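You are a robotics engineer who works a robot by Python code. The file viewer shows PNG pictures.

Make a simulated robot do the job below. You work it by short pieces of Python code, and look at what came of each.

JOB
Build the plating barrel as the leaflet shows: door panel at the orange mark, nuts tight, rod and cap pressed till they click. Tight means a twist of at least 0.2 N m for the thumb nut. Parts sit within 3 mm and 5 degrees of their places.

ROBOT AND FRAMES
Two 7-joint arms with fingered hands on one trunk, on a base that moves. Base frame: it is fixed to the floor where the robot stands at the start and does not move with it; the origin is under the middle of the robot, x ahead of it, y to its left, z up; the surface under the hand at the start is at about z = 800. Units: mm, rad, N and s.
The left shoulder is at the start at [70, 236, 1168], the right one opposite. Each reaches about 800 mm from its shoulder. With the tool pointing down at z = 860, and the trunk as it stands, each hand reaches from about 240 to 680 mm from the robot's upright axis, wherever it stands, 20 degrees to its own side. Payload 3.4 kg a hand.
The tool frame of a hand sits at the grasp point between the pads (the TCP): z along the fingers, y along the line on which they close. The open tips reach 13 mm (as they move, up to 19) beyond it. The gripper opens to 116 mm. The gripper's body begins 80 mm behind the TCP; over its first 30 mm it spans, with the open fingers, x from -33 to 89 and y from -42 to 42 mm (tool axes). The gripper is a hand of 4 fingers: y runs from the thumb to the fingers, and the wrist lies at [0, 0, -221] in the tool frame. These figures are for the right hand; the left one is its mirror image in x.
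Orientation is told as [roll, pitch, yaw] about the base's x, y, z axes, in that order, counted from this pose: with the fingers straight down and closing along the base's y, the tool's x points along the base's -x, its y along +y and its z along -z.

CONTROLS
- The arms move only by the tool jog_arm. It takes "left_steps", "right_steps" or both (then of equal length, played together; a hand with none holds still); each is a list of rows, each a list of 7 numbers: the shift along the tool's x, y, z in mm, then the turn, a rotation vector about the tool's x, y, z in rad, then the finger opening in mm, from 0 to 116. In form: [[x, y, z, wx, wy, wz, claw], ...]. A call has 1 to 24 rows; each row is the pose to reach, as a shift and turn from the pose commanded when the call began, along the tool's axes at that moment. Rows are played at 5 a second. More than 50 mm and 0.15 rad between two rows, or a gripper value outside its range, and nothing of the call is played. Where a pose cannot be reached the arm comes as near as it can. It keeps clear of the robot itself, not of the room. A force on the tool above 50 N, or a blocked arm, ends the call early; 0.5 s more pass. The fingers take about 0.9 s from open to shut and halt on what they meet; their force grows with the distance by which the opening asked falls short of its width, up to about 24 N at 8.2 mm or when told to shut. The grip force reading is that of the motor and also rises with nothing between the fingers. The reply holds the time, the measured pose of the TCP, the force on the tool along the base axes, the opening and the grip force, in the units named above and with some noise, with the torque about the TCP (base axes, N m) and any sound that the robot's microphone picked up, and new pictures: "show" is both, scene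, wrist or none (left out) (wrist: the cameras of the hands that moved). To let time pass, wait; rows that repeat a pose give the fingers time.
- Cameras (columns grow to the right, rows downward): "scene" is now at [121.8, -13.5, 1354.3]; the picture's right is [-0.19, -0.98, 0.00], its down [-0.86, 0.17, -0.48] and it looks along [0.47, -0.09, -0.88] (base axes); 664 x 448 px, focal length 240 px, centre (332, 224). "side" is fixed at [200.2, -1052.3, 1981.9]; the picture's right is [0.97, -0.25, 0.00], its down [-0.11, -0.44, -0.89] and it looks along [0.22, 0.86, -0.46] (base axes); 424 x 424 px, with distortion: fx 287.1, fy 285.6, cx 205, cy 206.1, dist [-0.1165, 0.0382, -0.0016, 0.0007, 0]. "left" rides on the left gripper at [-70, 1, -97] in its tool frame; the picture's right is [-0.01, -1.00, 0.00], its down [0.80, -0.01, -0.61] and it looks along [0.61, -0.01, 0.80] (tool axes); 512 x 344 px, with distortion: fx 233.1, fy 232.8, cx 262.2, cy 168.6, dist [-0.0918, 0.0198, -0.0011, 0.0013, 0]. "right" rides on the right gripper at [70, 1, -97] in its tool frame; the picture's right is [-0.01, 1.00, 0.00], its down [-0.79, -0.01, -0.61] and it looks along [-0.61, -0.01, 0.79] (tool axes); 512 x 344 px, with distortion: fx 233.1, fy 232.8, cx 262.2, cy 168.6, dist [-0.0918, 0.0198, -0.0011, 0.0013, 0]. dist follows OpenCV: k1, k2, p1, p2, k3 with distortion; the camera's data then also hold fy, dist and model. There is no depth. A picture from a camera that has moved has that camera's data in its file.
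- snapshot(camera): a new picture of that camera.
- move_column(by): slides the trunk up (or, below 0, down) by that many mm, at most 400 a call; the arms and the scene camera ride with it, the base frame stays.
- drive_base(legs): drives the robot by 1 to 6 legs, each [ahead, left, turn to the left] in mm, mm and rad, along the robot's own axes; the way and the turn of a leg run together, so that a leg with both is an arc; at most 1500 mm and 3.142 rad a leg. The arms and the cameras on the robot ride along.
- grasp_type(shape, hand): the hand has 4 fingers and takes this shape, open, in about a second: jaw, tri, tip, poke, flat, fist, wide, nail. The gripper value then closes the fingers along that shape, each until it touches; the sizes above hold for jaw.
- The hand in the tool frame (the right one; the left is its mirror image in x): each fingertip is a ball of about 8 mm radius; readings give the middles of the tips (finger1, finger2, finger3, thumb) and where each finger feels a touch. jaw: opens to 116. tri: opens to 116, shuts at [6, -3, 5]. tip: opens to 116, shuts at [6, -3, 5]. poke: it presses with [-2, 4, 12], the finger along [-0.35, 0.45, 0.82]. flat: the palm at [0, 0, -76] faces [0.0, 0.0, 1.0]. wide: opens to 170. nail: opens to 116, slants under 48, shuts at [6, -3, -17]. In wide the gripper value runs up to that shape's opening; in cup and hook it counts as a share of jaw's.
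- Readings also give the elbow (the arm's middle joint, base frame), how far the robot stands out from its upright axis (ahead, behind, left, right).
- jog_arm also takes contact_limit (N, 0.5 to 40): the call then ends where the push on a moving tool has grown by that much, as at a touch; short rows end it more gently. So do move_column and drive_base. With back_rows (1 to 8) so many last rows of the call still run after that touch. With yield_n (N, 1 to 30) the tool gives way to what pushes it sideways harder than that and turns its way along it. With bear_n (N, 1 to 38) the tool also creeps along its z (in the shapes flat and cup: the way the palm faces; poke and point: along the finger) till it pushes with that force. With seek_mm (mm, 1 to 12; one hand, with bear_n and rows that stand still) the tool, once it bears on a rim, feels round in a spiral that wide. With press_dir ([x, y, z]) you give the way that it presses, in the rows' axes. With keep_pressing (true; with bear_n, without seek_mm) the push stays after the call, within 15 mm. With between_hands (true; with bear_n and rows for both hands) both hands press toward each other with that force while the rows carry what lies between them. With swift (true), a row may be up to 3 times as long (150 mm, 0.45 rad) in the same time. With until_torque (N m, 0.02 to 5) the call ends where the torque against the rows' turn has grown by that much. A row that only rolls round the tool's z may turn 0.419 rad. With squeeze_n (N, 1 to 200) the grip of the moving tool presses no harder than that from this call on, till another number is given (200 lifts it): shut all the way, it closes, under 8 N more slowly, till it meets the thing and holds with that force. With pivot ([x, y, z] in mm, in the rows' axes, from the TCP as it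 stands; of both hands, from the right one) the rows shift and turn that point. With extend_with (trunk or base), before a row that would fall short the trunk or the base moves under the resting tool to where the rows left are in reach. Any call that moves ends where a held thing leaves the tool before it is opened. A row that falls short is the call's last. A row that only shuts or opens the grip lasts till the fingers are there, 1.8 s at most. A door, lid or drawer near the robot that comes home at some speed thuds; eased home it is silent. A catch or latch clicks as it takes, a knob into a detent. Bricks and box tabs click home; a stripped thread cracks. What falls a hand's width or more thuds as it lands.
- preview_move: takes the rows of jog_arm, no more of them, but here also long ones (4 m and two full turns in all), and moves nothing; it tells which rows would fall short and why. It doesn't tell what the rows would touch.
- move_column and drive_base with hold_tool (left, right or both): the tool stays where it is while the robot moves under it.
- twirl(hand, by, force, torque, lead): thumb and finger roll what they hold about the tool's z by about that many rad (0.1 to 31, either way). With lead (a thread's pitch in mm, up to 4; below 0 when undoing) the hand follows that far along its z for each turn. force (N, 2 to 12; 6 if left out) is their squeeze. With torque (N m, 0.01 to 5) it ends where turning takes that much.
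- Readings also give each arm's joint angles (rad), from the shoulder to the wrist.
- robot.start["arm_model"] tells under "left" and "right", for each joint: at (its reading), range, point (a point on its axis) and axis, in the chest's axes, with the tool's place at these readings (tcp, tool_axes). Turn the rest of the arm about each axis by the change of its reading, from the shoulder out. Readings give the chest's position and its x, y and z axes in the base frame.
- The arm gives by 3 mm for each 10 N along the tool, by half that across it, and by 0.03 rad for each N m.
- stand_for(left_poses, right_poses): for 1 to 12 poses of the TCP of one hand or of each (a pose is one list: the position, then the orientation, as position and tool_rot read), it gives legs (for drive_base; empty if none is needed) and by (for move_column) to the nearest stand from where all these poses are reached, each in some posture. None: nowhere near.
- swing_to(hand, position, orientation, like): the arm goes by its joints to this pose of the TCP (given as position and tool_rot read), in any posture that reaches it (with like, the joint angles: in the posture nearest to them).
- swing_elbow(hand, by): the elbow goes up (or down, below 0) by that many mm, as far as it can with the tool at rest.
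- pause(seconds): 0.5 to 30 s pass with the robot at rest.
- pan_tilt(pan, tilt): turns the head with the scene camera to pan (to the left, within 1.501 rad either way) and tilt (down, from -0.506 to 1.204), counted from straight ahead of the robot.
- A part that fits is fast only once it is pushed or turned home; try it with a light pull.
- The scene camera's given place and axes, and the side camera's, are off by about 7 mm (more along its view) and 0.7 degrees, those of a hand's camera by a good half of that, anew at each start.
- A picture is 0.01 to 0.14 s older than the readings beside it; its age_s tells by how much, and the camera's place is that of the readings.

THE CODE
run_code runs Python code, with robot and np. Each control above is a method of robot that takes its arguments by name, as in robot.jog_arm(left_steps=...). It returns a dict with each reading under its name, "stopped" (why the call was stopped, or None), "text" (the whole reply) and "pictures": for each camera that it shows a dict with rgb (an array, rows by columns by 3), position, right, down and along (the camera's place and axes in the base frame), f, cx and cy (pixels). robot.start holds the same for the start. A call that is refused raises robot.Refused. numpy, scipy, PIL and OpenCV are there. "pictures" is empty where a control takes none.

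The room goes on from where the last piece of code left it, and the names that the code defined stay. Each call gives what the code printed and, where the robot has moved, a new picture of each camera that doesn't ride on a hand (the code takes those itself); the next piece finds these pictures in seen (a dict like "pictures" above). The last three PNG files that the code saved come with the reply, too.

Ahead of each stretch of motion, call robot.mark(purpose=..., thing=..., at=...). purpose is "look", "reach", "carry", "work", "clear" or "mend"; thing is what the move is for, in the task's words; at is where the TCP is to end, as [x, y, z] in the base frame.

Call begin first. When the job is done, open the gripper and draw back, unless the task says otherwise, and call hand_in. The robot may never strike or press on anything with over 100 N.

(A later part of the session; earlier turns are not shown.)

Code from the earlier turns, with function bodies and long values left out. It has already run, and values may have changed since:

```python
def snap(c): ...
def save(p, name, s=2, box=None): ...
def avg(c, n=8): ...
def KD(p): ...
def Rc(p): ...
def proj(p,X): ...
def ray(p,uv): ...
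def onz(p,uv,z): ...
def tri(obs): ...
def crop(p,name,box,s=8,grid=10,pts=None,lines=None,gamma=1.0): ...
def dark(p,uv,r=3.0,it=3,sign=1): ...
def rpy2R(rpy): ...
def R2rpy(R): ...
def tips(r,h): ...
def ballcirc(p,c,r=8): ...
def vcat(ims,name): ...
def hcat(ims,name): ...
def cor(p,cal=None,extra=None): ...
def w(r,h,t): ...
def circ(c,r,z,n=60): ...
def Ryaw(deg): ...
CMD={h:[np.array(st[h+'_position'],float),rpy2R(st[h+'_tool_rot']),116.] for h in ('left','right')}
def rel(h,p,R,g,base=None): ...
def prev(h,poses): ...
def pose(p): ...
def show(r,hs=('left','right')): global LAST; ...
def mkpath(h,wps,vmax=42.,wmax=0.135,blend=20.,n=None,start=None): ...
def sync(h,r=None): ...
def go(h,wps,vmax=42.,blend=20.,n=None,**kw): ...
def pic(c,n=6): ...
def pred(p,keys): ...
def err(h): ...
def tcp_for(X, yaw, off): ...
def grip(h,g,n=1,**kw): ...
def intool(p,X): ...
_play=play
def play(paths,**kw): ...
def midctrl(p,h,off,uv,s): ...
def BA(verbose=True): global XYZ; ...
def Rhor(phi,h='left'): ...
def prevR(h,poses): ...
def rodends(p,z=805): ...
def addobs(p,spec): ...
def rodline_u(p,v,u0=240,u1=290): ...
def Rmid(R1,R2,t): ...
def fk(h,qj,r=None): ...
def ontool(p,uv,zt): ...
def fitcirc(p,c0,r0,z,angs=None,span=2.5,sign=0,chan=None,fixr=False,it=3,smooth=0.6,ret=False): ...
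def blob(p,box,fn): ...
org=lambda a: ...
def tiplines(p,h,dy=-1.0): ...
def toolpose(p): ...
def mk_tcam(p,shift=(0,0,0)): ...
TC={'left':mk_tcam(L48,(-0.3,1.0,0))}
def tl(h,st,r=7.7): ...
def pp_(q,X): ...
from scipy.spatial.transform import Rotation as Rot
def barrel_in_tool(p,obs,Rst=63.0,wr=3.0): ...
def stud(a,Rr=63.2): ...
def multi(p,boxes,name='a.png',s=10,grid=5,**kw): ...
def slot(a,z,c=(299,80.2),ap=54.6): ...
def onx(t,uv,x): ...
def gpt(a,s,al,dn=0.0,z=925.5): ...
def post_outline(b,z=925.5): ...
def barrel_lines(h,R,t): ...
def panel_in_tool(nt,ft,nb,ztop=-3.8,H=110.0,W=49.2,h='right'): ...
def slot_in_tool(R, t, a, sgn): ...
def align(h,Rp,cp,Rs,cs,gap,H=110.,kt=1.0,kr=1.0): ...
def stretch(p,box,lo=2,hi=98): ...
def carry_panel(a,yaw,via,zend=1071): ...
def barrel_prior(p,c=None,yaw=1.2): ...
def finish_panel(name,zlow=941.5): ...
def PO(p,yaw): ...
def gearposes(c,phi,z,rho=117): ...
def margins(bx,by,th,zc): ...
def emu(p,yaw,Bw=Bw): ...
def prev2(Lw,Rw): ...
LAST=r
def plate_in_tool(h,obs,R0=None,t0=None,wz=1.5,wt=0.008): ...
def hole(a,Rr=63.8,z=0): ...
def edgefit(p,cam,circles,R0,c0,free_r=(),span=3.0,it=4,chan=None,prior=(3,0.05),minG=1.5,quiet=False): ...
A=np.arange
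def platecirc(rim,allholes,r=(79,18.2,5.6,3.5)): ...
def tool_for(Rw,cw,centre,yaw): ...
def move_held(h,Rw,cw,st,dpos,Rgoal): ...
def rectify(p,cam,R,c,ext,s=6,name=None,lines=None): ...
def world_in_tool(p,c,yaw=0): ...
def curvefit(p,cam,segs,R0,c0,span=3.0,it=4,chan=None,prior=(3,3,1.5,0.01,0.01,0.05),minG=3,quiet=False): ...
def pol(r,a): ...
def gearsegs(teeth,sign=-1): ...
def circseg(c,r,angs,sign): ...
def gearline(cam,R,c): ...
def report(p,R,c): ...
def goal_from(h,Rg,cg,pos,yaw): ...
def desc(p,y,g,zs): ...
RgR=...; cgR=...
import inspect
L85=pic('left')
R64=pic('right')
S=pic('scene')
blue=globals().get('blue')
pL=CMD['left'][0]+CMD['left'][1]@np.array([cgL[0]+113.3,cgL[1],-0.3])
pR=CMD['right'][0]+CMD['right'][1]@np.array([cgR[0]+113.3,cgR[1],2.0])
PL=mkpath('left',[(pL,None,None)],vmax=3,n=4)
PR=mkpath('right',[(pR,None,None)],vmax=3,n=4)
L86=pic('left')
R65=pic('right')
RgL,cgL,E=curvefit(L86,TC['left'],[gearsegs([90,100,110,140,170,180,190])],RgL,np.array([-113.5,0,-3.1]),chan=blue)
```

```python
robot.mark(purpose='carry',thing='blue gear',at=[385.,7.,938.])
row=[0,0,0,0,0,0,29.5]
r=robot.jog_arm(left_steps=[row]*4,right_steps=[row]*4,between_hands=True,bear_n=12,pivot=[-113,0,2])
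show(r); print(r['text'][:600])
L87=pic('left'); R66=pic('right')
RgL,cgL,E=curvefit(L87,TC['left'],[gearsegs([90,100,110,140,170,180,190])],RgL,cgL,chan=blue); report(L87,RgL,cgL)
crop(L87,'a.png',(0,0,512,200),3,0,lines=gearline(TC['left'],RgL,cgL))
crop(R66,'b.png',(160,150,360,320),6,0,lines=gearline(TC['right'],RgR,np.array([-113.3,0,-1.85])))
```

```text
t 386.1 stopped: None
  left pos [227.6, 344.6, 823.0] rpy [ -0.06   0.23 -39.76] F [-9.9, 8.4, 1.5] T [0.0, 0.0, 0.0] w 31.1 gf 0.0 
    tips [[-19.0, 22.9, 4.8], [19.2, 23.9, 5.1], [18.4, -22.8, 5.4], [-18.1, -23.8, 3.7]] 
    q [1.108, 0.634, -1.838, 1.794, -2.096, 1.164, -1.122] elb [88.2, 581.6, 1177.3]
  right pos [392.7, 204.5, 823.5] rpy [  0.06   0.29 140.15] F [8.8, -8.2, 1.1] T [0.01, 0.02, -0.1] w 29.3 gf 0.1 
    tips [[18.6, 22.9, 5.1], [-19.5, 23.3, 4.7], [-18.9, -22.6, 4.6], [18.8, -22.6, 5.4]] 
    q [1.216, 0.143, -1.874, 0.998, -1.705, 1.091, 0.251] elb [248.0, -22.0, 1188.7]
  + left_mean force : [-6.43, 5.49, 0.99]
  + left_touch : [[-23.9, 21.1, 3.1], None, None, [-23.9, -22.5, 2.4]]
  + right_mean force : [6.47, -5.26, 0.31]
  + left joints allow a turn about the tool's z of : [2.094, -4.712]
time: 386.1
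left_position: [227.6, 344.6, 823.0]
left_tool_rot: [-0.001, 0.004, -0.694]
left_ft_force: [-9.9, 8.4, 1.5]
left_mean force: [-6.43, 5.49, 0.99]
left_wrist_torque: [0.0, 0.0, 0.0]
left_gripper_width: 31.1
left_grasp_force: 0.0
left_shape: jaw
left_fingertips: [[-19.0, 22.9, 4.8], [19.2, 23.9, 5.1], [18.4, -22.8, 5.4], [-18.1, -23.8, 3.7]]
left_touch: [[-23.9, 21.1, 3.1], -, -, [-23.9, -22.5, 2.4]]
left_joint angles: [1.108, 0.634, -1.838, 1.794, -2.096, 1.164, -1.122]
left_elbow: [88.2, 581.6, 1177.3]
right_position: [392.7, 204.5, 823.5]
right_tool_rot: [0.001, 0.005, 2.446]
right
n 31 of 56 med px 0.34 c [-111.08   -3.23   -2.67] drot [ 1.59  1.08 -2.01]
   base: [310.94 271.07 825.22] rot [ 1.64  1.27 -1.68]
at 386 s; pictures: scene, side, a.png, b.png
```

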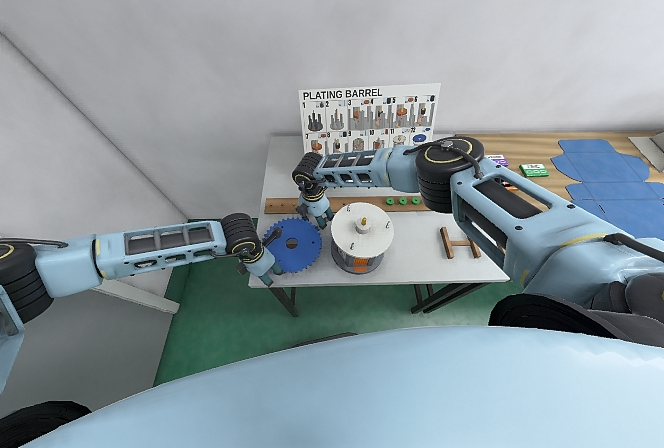

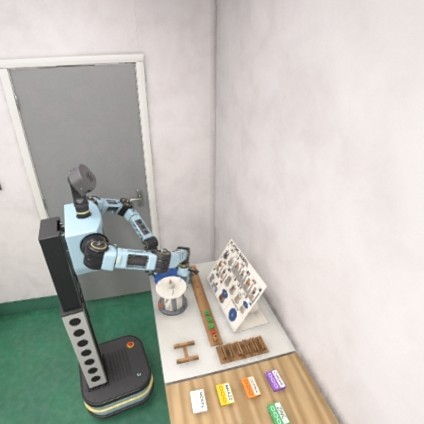

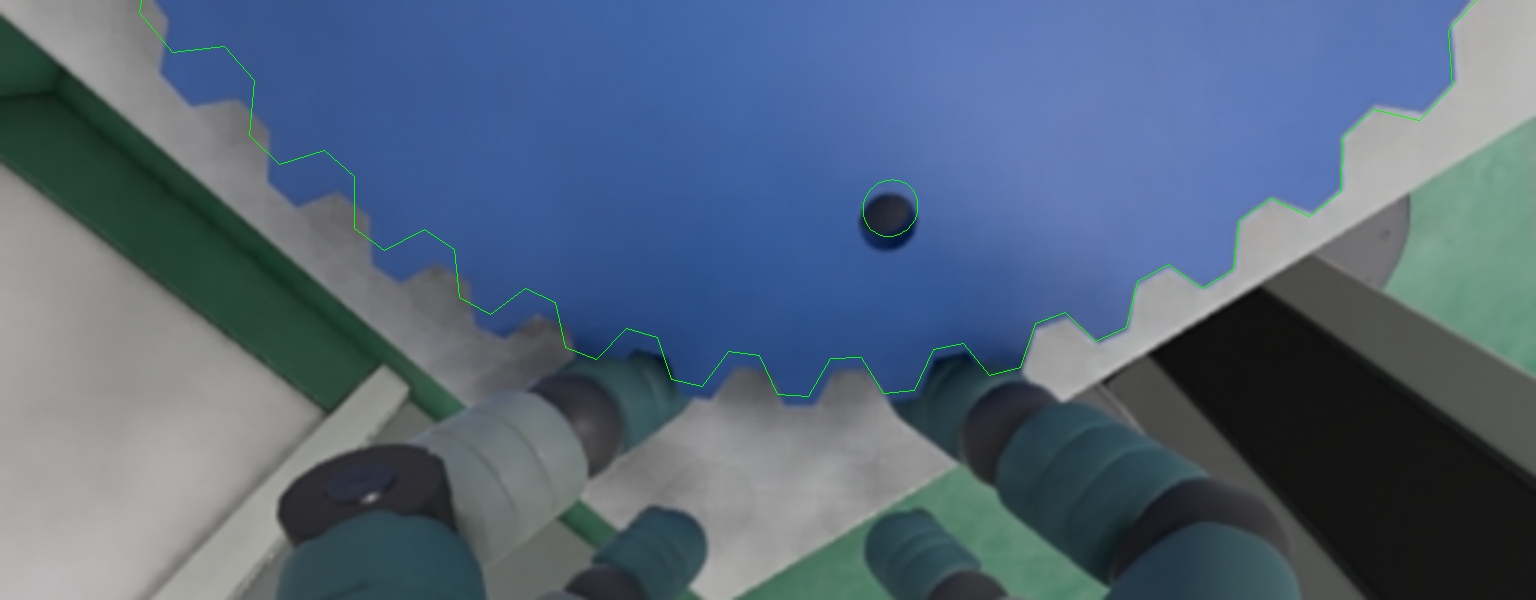

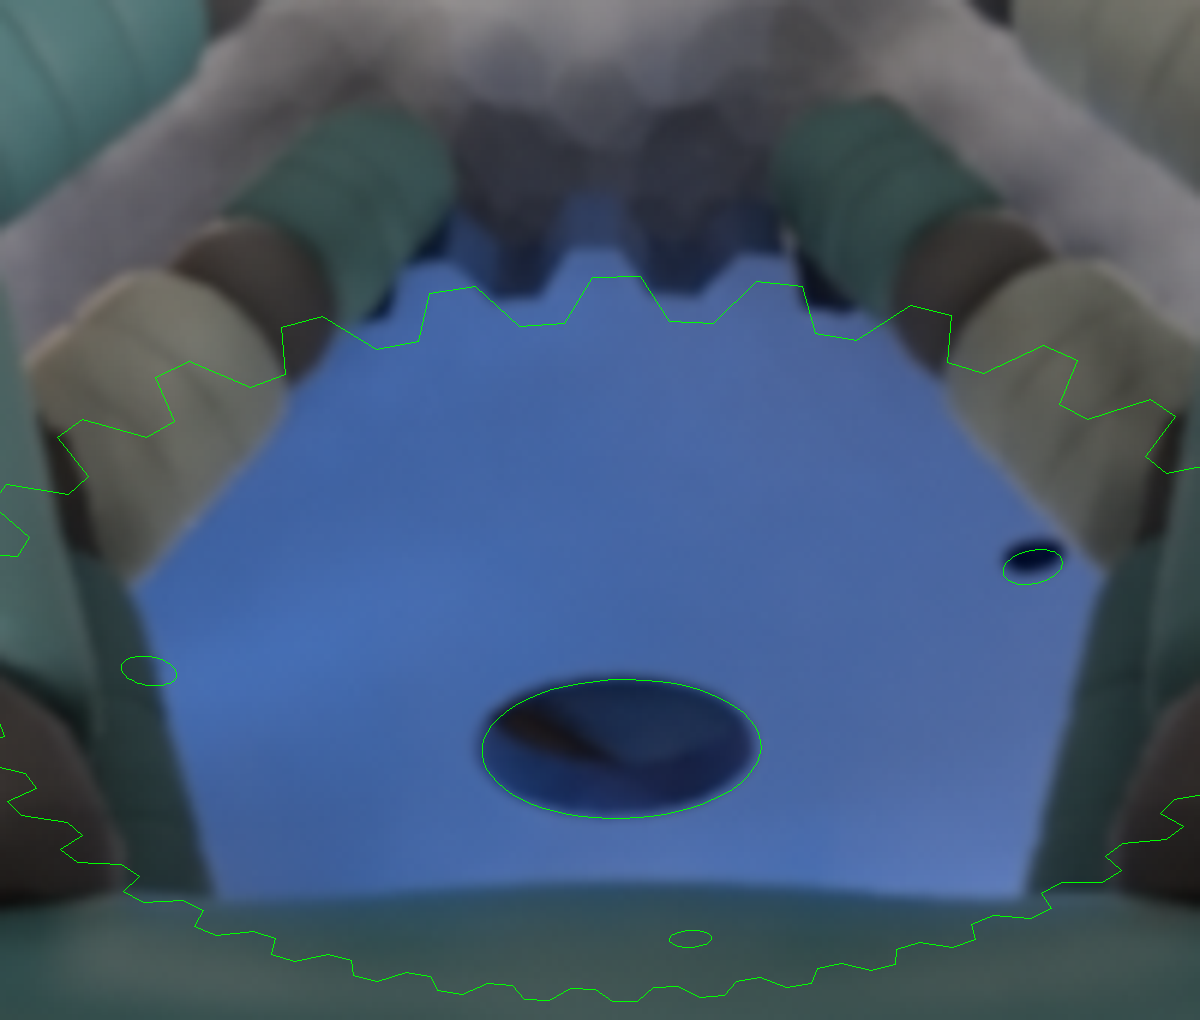

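```python
def gfitL(p,R0,c0,teeth=(90,100,110,140,170,180,190),span=3):
    segs=[gearsegs(list(teeth)),circseg(hole(150)*np.array([1,1,0]),3.6,A(0,360,20),1)]
    R,c,E=curvefit(p,TC['left'],segs,R0,c0,chan=blue,span=span); return R,c
RgL,cgL=gfitL(L87,rpy2R(LAST['left_tool_rot']).T,np.array([-108.8,0.3,-3.4]))
report(L87,RgL,cgL)
dz=[2,6,12,19,25,28]
rows=[[0,0,-d,0,0,0,29.5] for d in dz]
r=robot.jog_arm(left_steps=rows,right_steps=rows,between_hands=True,bear_n=12,pivot=[-110,0,2])
show(r)
L88=pic('left'); R67=pic('right')
RgL,cgL=gfitL(L88,RgL,cgL); report(L88,RgL,cgL)
crop(L88,'a.png',(0,0,512,200),3,0,lines=gearline(TC['left'],RgL,cgL))
crop(R67,'b.png',(160,150,360,320),6,0,lines=gearline(TC['right'],RgR,np.array([-110,0,-1.0])))
```

```text
n 73 of 74 med px 0.18 c [-108.61   -0.33   -4.59] drot [-0.2   0.    0.88]
   base: [310.89 274.87 827.16] rot [-0.2   0.    0.88]
t 387.9 stopped: None
  left pos [227.5, 344.8, 850.3] rpy [ -0.06   0.34 -39.94] F [-10.1, 6.9, -1.9] T [0.05, 0.03, -0.04] w 29.4 gf 0.0 
    tips [[-19.0, 22.9, 4.8], [19.2, 23.9, 5.1], [18.4, -22.8, 5.4], [-19.6, -22.8, 4.2]] 
    q [1.15, 0.667, -1.815, 1.871, -2.063, 1.22, -1.112] elb [91.5, 590.5, 1194.5]
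  right pos [392.7, 205.9, 850.9] rpy [  0.23   0.46 140.03] F [8.9, -7.3, -0.7] T [-0.04, -0.05, -0.07] w 28.8 gf 0.1 
    tips [[18.6, 22.9, 5.1], [-19.5, 23.3, 4.7], [-18.9, -22.6, 4.6], [18.8, -22.6, 5.4]] 
    q [1.274, 0.19, -1.862, 1.107, -1.7, 1.138, 0.297] elb [255.2, -35.8, 1206.4]
  + left_touch : [[-24.5, 21.0, 4.0], None, None, [-24.0, -22.1, 3.3]]
  + left joints allow a turn about the tool's z of : [1.92, -4.712]
n 71 of 74 med px 0.22 c [-108.78    0.55   -4.58] drot [-0.31 -0.3   0.24]
   base: [311.28 275.38 854.23] rot [-0.43 -0.21  0.95]
at 388 s; pictures: scene, side, a.png, b.png
```

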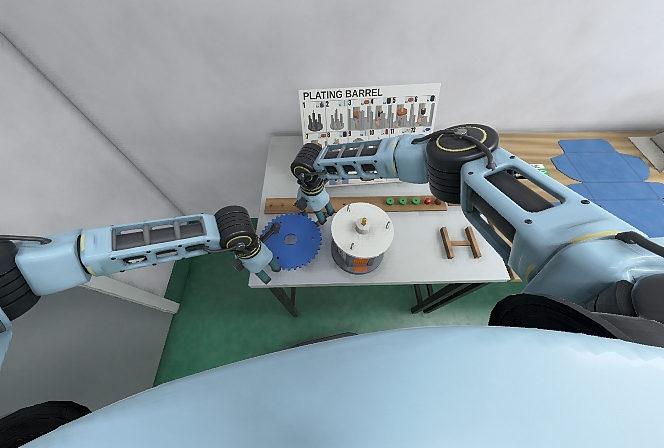

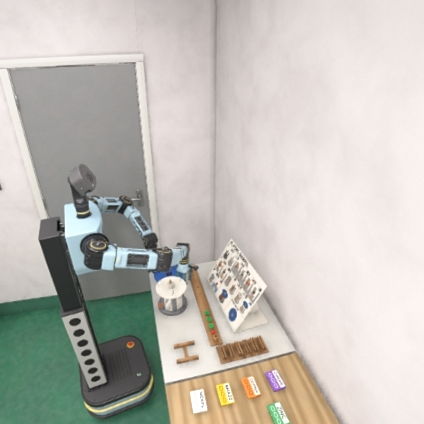

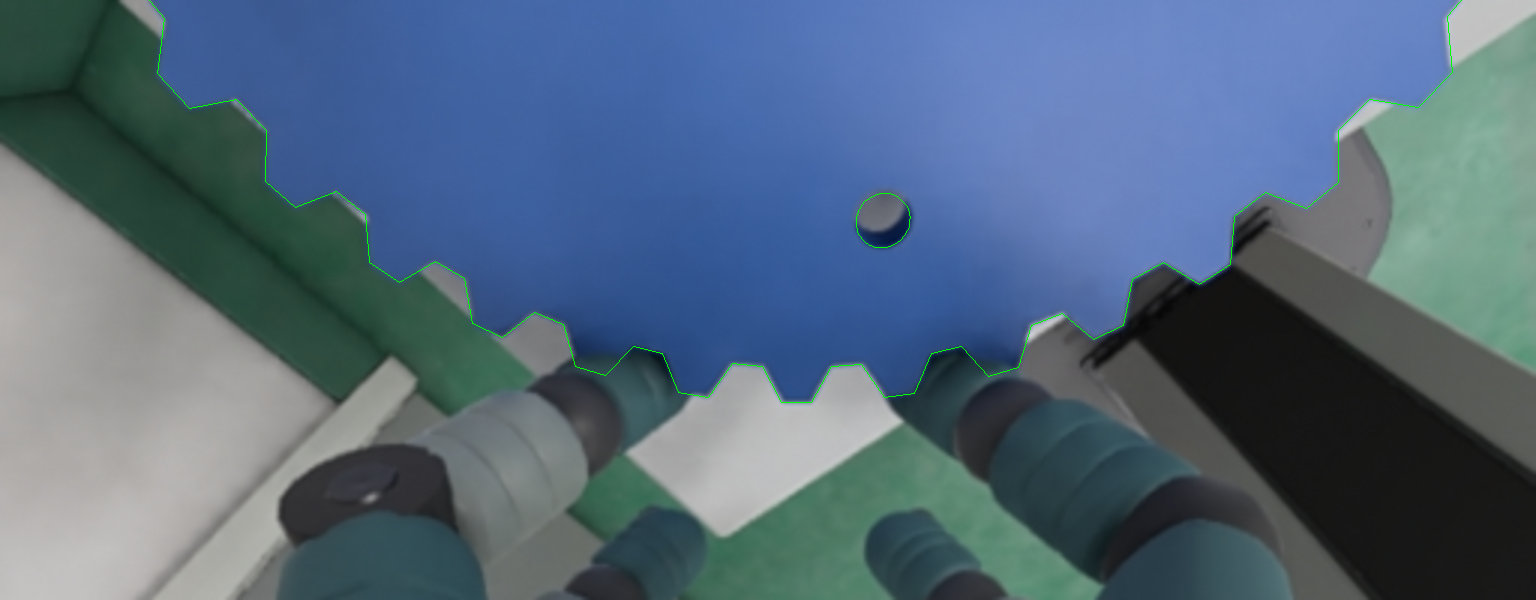

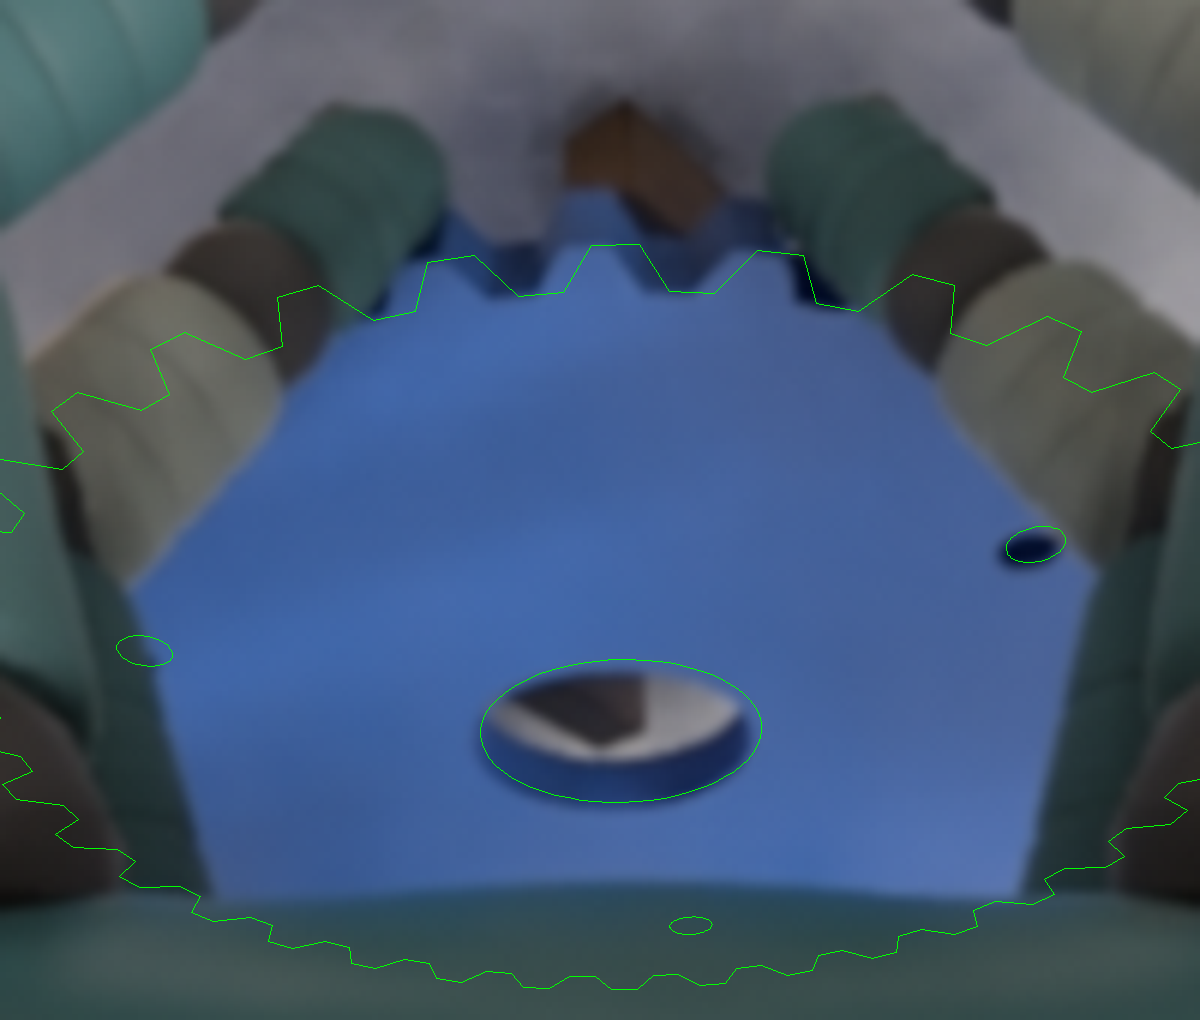

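```python
RL0=CMD['left'][1].copy(); RR0=CMD['right'][1].copy()
def both(ds,rots=None,piv=(-110,0,2),bear=12,**kw):
    """ds: base-frame shifts of the gear's middle from the call's start; rots: base rotvecs (rad)"""
    global RL0,RR0
    rots=rots if rots is not None else [np.zeros(3)]*len(ds)
    rl=[[*map(float,RL0.T@np.array(d,float)),*map(float,RL0.T@np.array(w,float)),29.5] for d,w in zip(ds,rots)]
    rr=[[*map(float,RR0.T@np.array(d,float)),*map(float,RR0.T@np.array(w,float)),29.5] for d,w in zip(ds,rots)]
    r=robot.jog_arm(left_steps=rl,right_steps=rr,between_hands=True,bear_n=bear,pivot=list(map(float,piv)),**kw)
    dR=Rot.from_rotvec(rots[-1]).as_matrix(); RL0=dR@RL0; RR0=dR@RR0
    show(r); return r
z0=850.5
P=mkpath('left',[((0,0,985-z0),None,None),((-2,-50,998-z0),None,None),((-11.2,-195.8,998-z0),None,None)],vmax=22,blend=30,start=[np.zeros(3),RL0,29.5])
ds=[p for p,_,_ in P]; print(len(ds)); print(np.array(ds)+[310,275.8,z0])
print(robot.preview_move(left_steps=[[*map(float,RL0.T@d),0,0,0,29.5] for d in ds],right_steps=[[*map(float,RR0.T@d),0,0,0,29.5] for d in ds])['text'])
```

```text
17
[[310.   275.8  856.3 ]
 [310.   275.8  873.65]
 [310.   275.8  895.65]
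 [310.   275.8  917.65]
 [310.   275.8  939.64]
 [309.99 275.43 961.36]
 [309.79 270.64 979.65]
 [309.18 255.27 989.73]
 [308.29 234.47 995.08]
 [307.15 212.83 997.59]
 [305.8  190.92 997.99]
 [304.41 168.97 998.  ]
 [303.03 147.01 998.  ]
 [301.64 125.06 998.  ]
 [300.26 103.1  998.  ]
 [299.17  85.79 998.  ]
 [298.8   80.   998.  ]]
every row is in reach
left fingertips at the last pose, as now bent (base frame): [[248.0, 152.0, 995.0], [219.0, 176.0, 995.0], [190.0, 141.0, 995.0], [219.0, 117.0, 995.0]]
right fingertips at the last pose, as now bent (base frame): [[377.0, -18.0, 994.0], [348.0, 7.0, 994.0], [377.0, 42.0, 994.0], [406.0, 18.0, 994.0]]
at 388 s; pictures: scene, side
```

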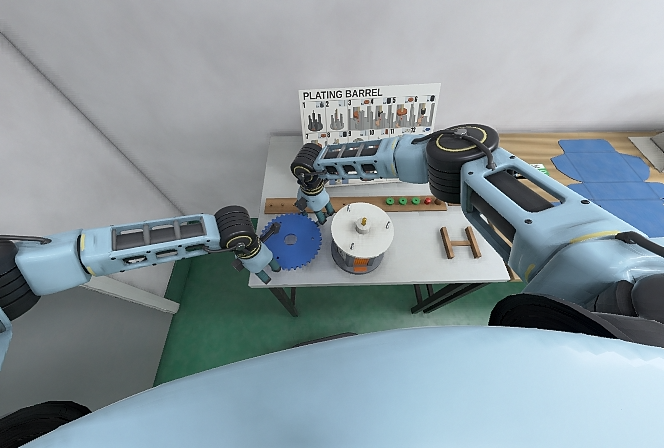

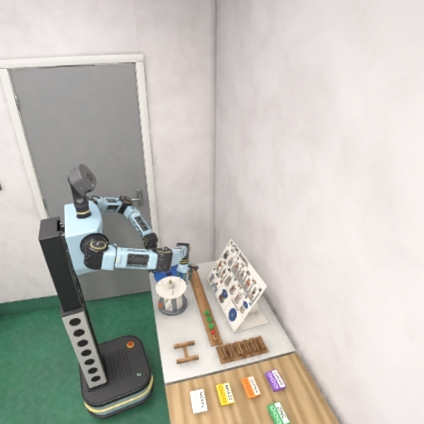

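```python
P=mkpath('left',[((0,0,985-z0),None,None),((-2,-50,998-z0),None,None),((-11.2,-195.8,998-z0),None,None)],vmax=18,blend=30,start=[np.zeros(3),RL0,29.5])
ds=[p for p,_,_ in P]; print(len(ds))
r=both(ds)
L89=pic('left'); R68=pic('right'); S=pic('scene')
RgL,cgL=gfitL(L89,RgL,cgL); report(L89,RgL,cgL)
crop(L89,'a.png',(0,0,512,344),2,0,lines=gearline(TC['left'],RgL,cgL))
crop(R68,'b.png',(130,80,390,320),5,0,lines=gearline(TC['right'],RgR,np.array([-110,0,-1.0])))
crop(S,'c.png',(290,150,450,300),7,0)
```

```text
20
t 392.5 stopped: None
  left pos [225.3, 139.8, 999.8] rpy [ -0.06   0.   -39.99] F [-0.7, -0.2, 0.1] T [0.01, 0.02, 0.01] w 29.4 gf 0.1 
    tips [[-19.0, 22.9, 4.8], [19.2, 23.9, 5.1], [18.4, -22.8, 5.4], [-19.6, -22.8, 4.2]] 
    q [1.354, 0.059, -1.611, 1.745, -1.794, 1.555, -0.756] elb [175.1, 445.0, 1234.8]
  right pos [373.0, 16.4, 998.1] rpy [ -0.11  -0.06 140.43] F [0.4, 0.1, -0.2] T [-0.01, -0.01, 0.02] w 28.8 gf 0.1 
    tips [[18.6, 22.9, 5.1], [-19.5, 23.3, 4.7], [-18.5, -21.1, 4.5], [18.6, -21.8, 4.7]] 
    q [1.557, 0.979, -1.773, 1.881, -1.648, 1.368, 0.213] elb [205.6, -232.5, 1285.8]
  + left joints allow a turn about the tool's z of : [2.269, -4.014]
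n 4 of 74 med px 0.03 c [-110.21    0.     -3.53] drot [-0.15 -0.05  0.43]
   base: [ 309.74   68.97 1003.33] rot [-0.81 -0.51  1.32]
at 392 s; pictures: scene, side, a.png, b.png, c.png
```

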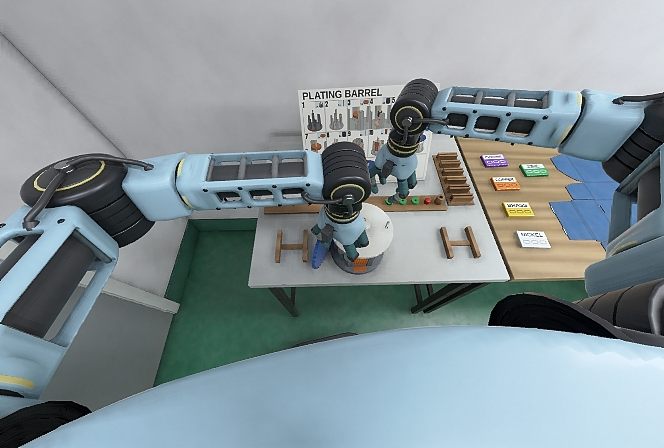

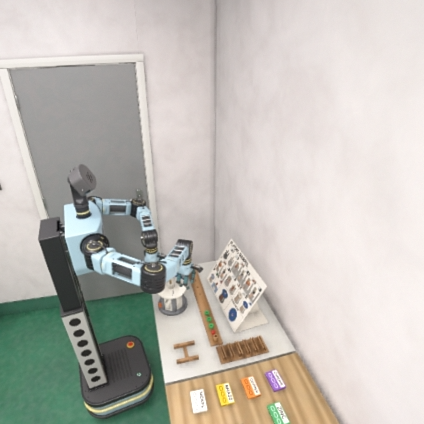

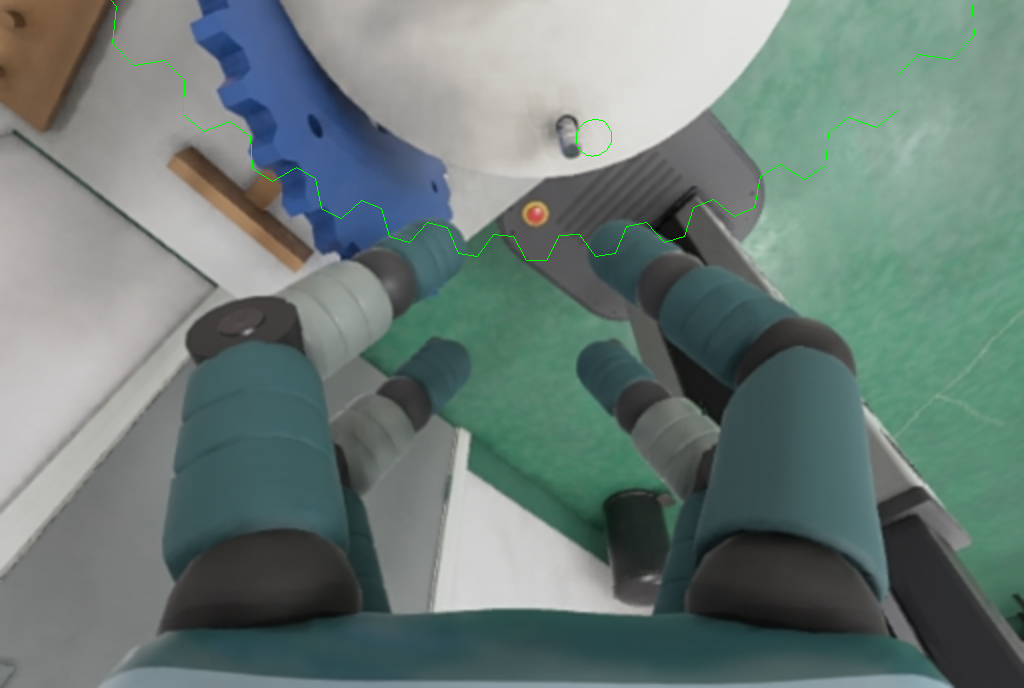

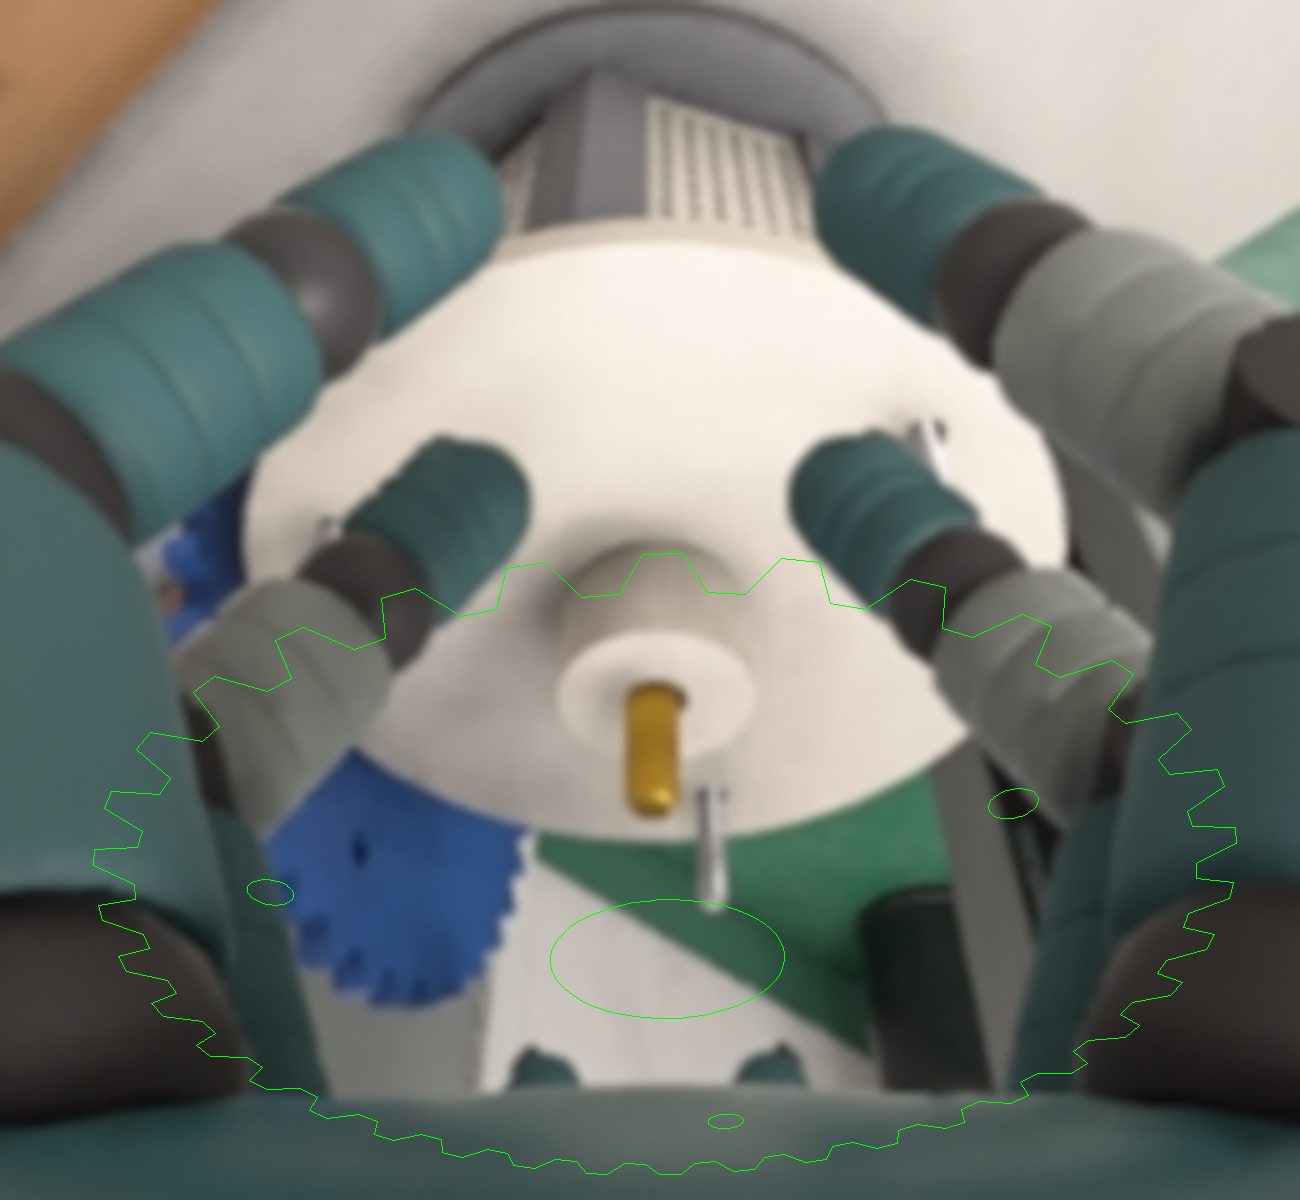

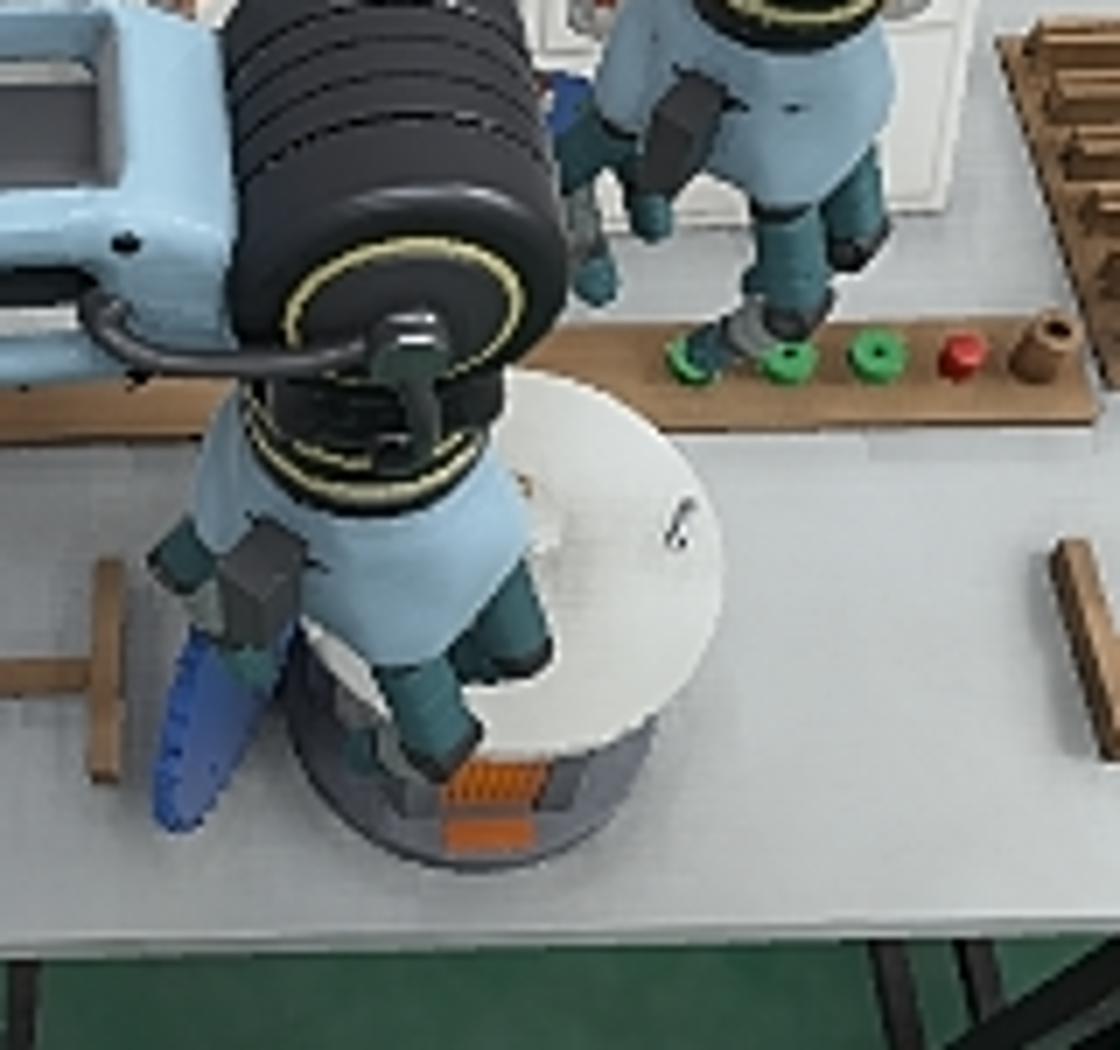

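```python
print(r['text'])
L90=pic('left'); R69=pic('right'); S=pic('scene'); D=pic('side')
crop(L90,'a.png',(60,0,300,180),6,10)
crop(S,'b.png',(260,190,400,300),9,10)
crop(D,'c.png',(130,230,230,340),10,10)
```

```text
time: 392.5
left_position: [225.3, 139.8, 999.8]
left_tool_rot: [-0.001, 0.0, -0.698]
left_ft_force: [-0.7, -0.2, 0.1]
left_wrist_torque: [0.01, 0.02, 0.01]
left_gripper_width: 29.4
left_grasp_force: 0.1
left_shape: jaw
left_fingertips: [[-19.0, 22.9, 4.8], [19.2, 23.9, 5.1], [18.4, -22.8, 5.4], [-19.6, -22.8, 4.2]]
left_joint angles: [1.354, 0.059, -1.611, 1.745, -1.794, 1.555, -0.756]
left_elbow: [175.1, 445.0, 1234.8]
right_position: [373.0, 16.4, 998.1]
right_tool_rot: [-0.002, -0.001, 2.451]
right_ft_force: [0.4, 0.1, -0.2]
right_wrist_torque: [-0.01, -0.01, 0.02]
right_gripper_width: 28.8
right_grasp_force: 0.1
right_shape: jaw
right_fingertips: [[18.6, 22.9, 5.1], [-19.5, 23.3, 4.7], [-18.5, -21.1, 4.5], [18.6, -21.8, 4.7]]
right_joint angles: [1.557, 0.979, -1.773, 1.881, -1.648, 1.368, 0.213]
right_elbow: [205.6, -232.5, 1285.8]
left joints allow a turn about the tool's z of: [2.269, -4.014]
right joints allow a turn about the tool's z of: [2.793, -3.142]
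trunk travel left (down, up): [-798.0, 142.0]
robot x, y, heading: [-118.4, 161.7, 0.186]
stands out: [523.0, 263.0, 294.0, 517.0]
chest position: [-111.6, 161.4, 1292.5]
chest axes: [[0.9836, 0.1801, -0.0028], [-0.1801, 0.9837, 0.0009], [0.003, -0.0004, 1.0]]
head pan, tilt: [-0.192, 1.072]
at 392 s; pictures: a.png, b.png, c.png
```

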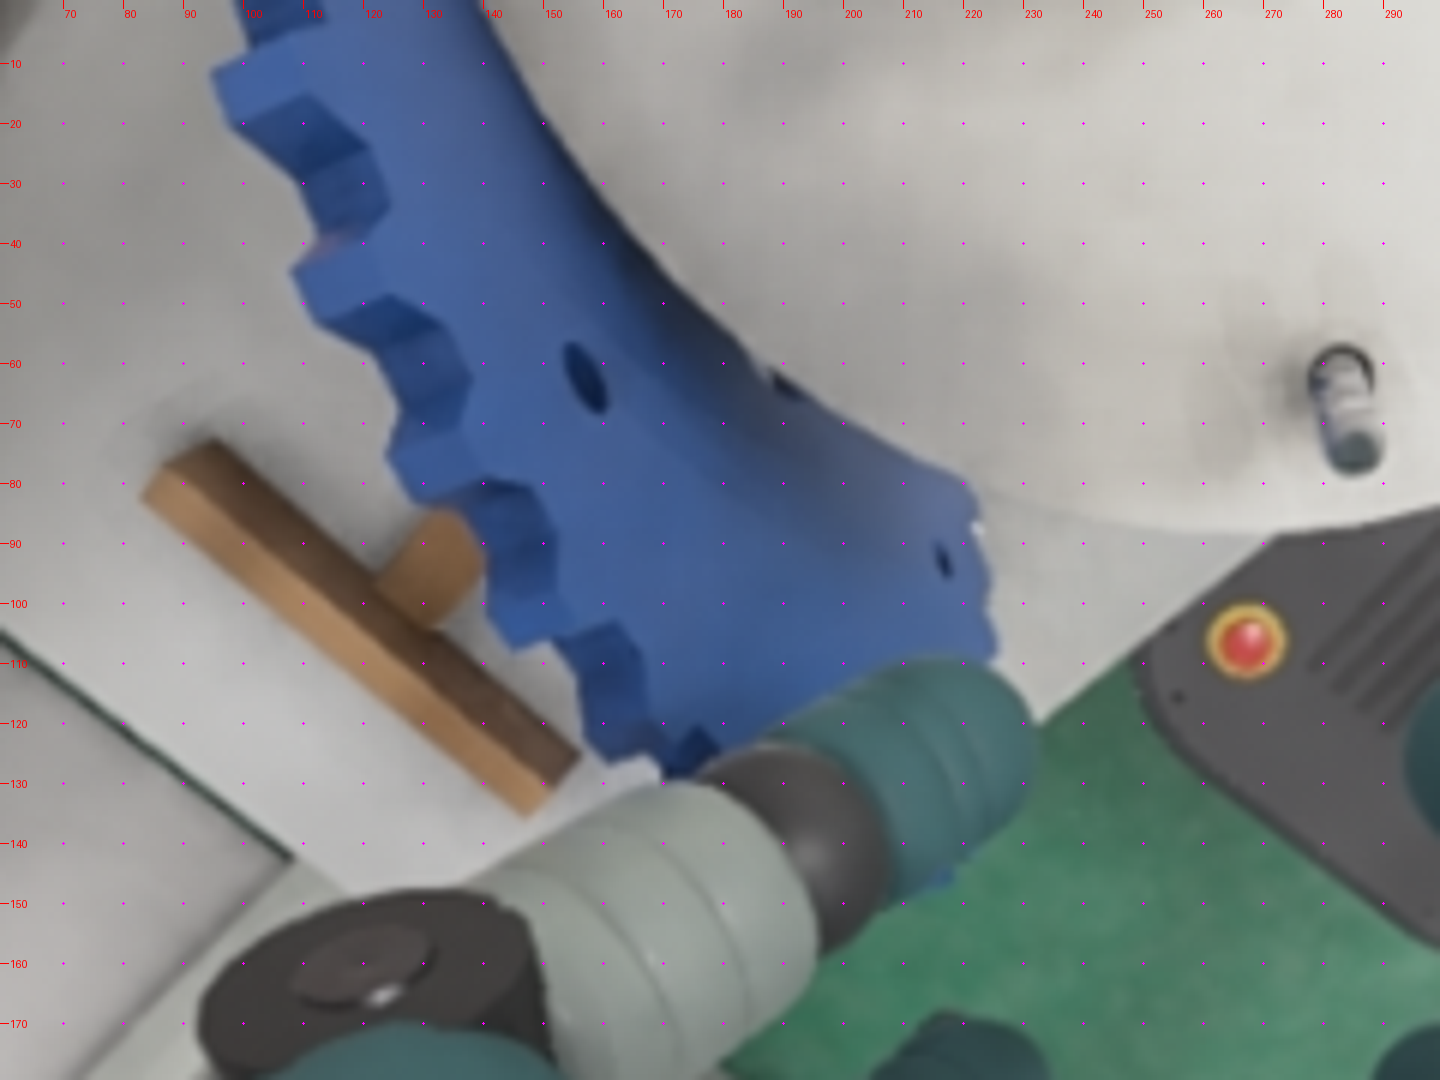

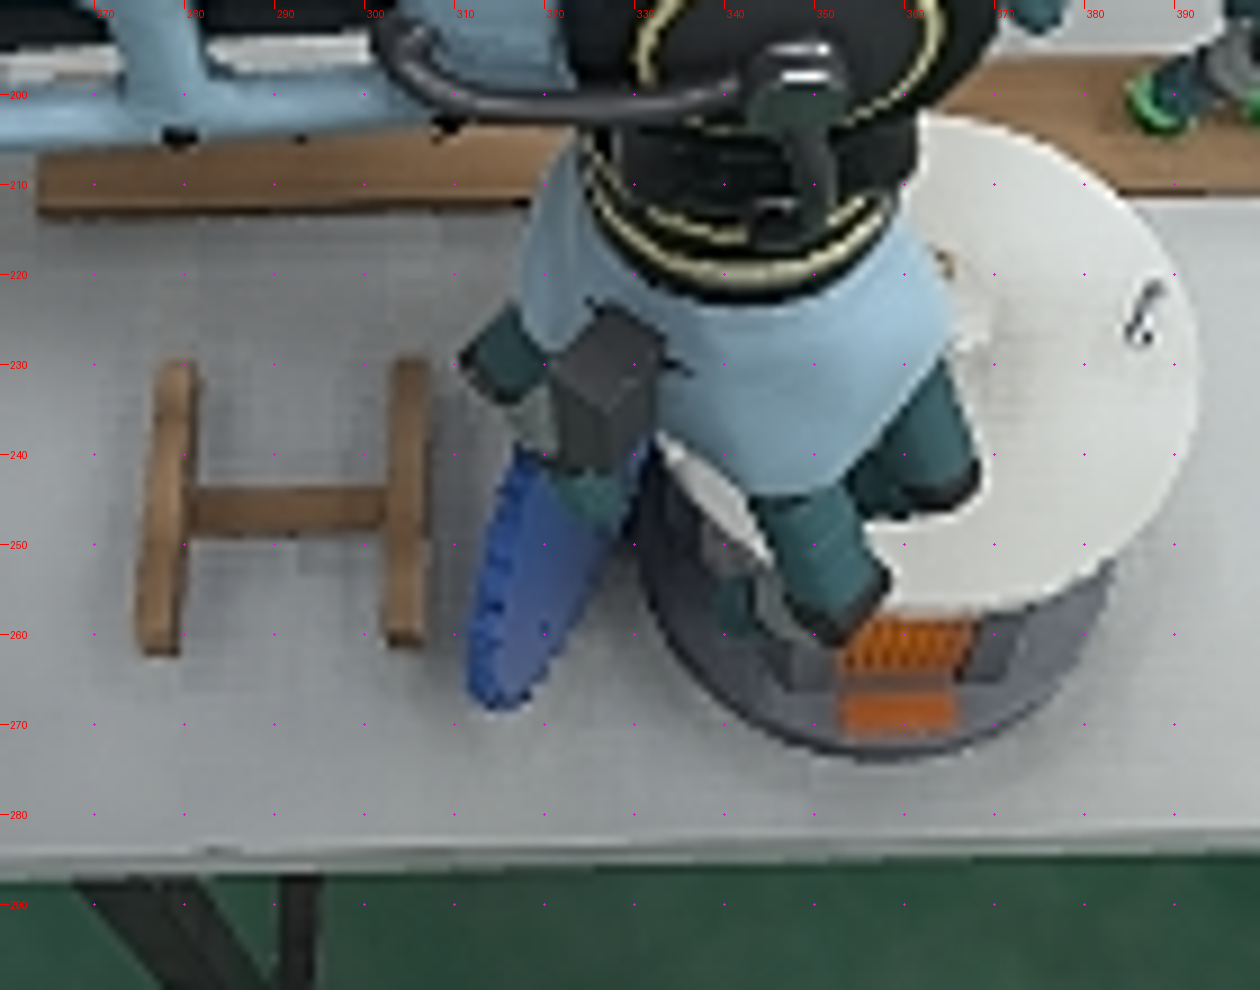

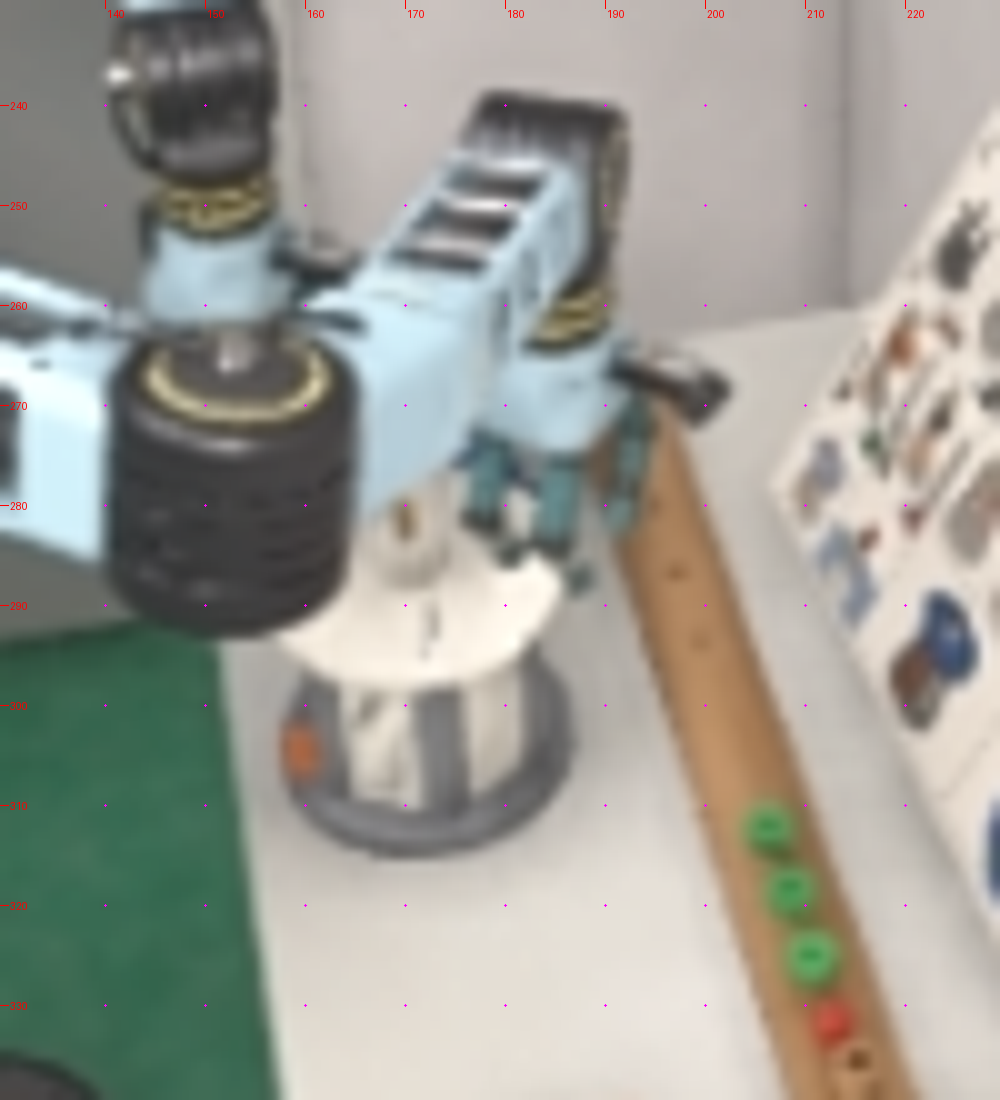

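```python
crop(L90,'a.png',(85,0,185,135),10,10,gamma=0.8)
crop(R69,'b.png',(150,160,260,300),9,10,gamma=0.7)
print([k for k in r if 'sound' in k.lower() or 'hear' in k.lower()])
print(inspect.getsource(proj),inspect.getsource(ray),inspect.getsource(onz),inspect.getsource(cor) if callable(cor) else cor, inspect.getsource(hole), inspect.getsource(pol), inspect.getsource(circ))
```

```text
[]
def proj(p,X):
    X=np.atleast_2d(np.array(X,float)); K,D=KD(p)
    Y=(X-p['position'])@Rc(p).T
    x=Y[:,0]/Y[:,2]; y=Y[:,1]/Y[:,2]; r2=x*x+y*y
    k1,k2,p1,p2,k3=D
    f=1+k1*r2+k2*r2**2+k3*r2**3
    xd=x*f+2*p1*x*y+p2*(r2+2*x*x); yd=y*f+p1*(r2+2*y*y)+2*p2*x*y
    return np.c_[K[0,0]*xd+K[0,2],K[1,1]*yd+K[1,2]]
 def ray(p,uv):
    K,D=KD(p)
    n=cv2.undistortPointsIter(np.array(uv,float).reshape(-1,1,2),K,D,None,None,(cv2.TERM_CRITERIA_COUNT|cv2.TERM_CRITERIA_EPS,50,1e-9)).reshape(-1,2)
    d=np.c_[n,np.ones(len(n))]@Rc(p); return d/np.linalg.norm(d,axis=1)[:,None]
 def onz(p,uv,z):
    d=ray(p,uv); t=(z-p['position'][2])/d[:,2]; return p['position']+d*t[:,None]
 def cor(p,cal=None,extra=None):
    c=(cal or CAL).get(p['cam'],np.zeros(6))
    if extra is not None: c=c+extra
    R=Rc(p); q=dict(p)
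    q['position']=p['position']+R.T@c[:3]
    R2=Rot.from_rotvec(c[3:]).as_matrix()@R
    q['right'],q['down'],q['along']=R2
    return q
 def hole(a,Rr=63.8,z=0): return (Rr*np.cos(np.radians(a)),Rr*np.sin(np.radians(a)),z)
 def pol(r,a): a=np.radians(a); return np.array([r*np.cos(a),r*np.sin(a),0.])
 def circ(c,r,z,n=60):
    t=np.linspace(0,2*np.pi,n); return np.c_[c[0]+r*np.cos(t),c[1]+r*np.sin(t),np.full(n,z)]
at 392 s; pictures: a.png, b.png
```

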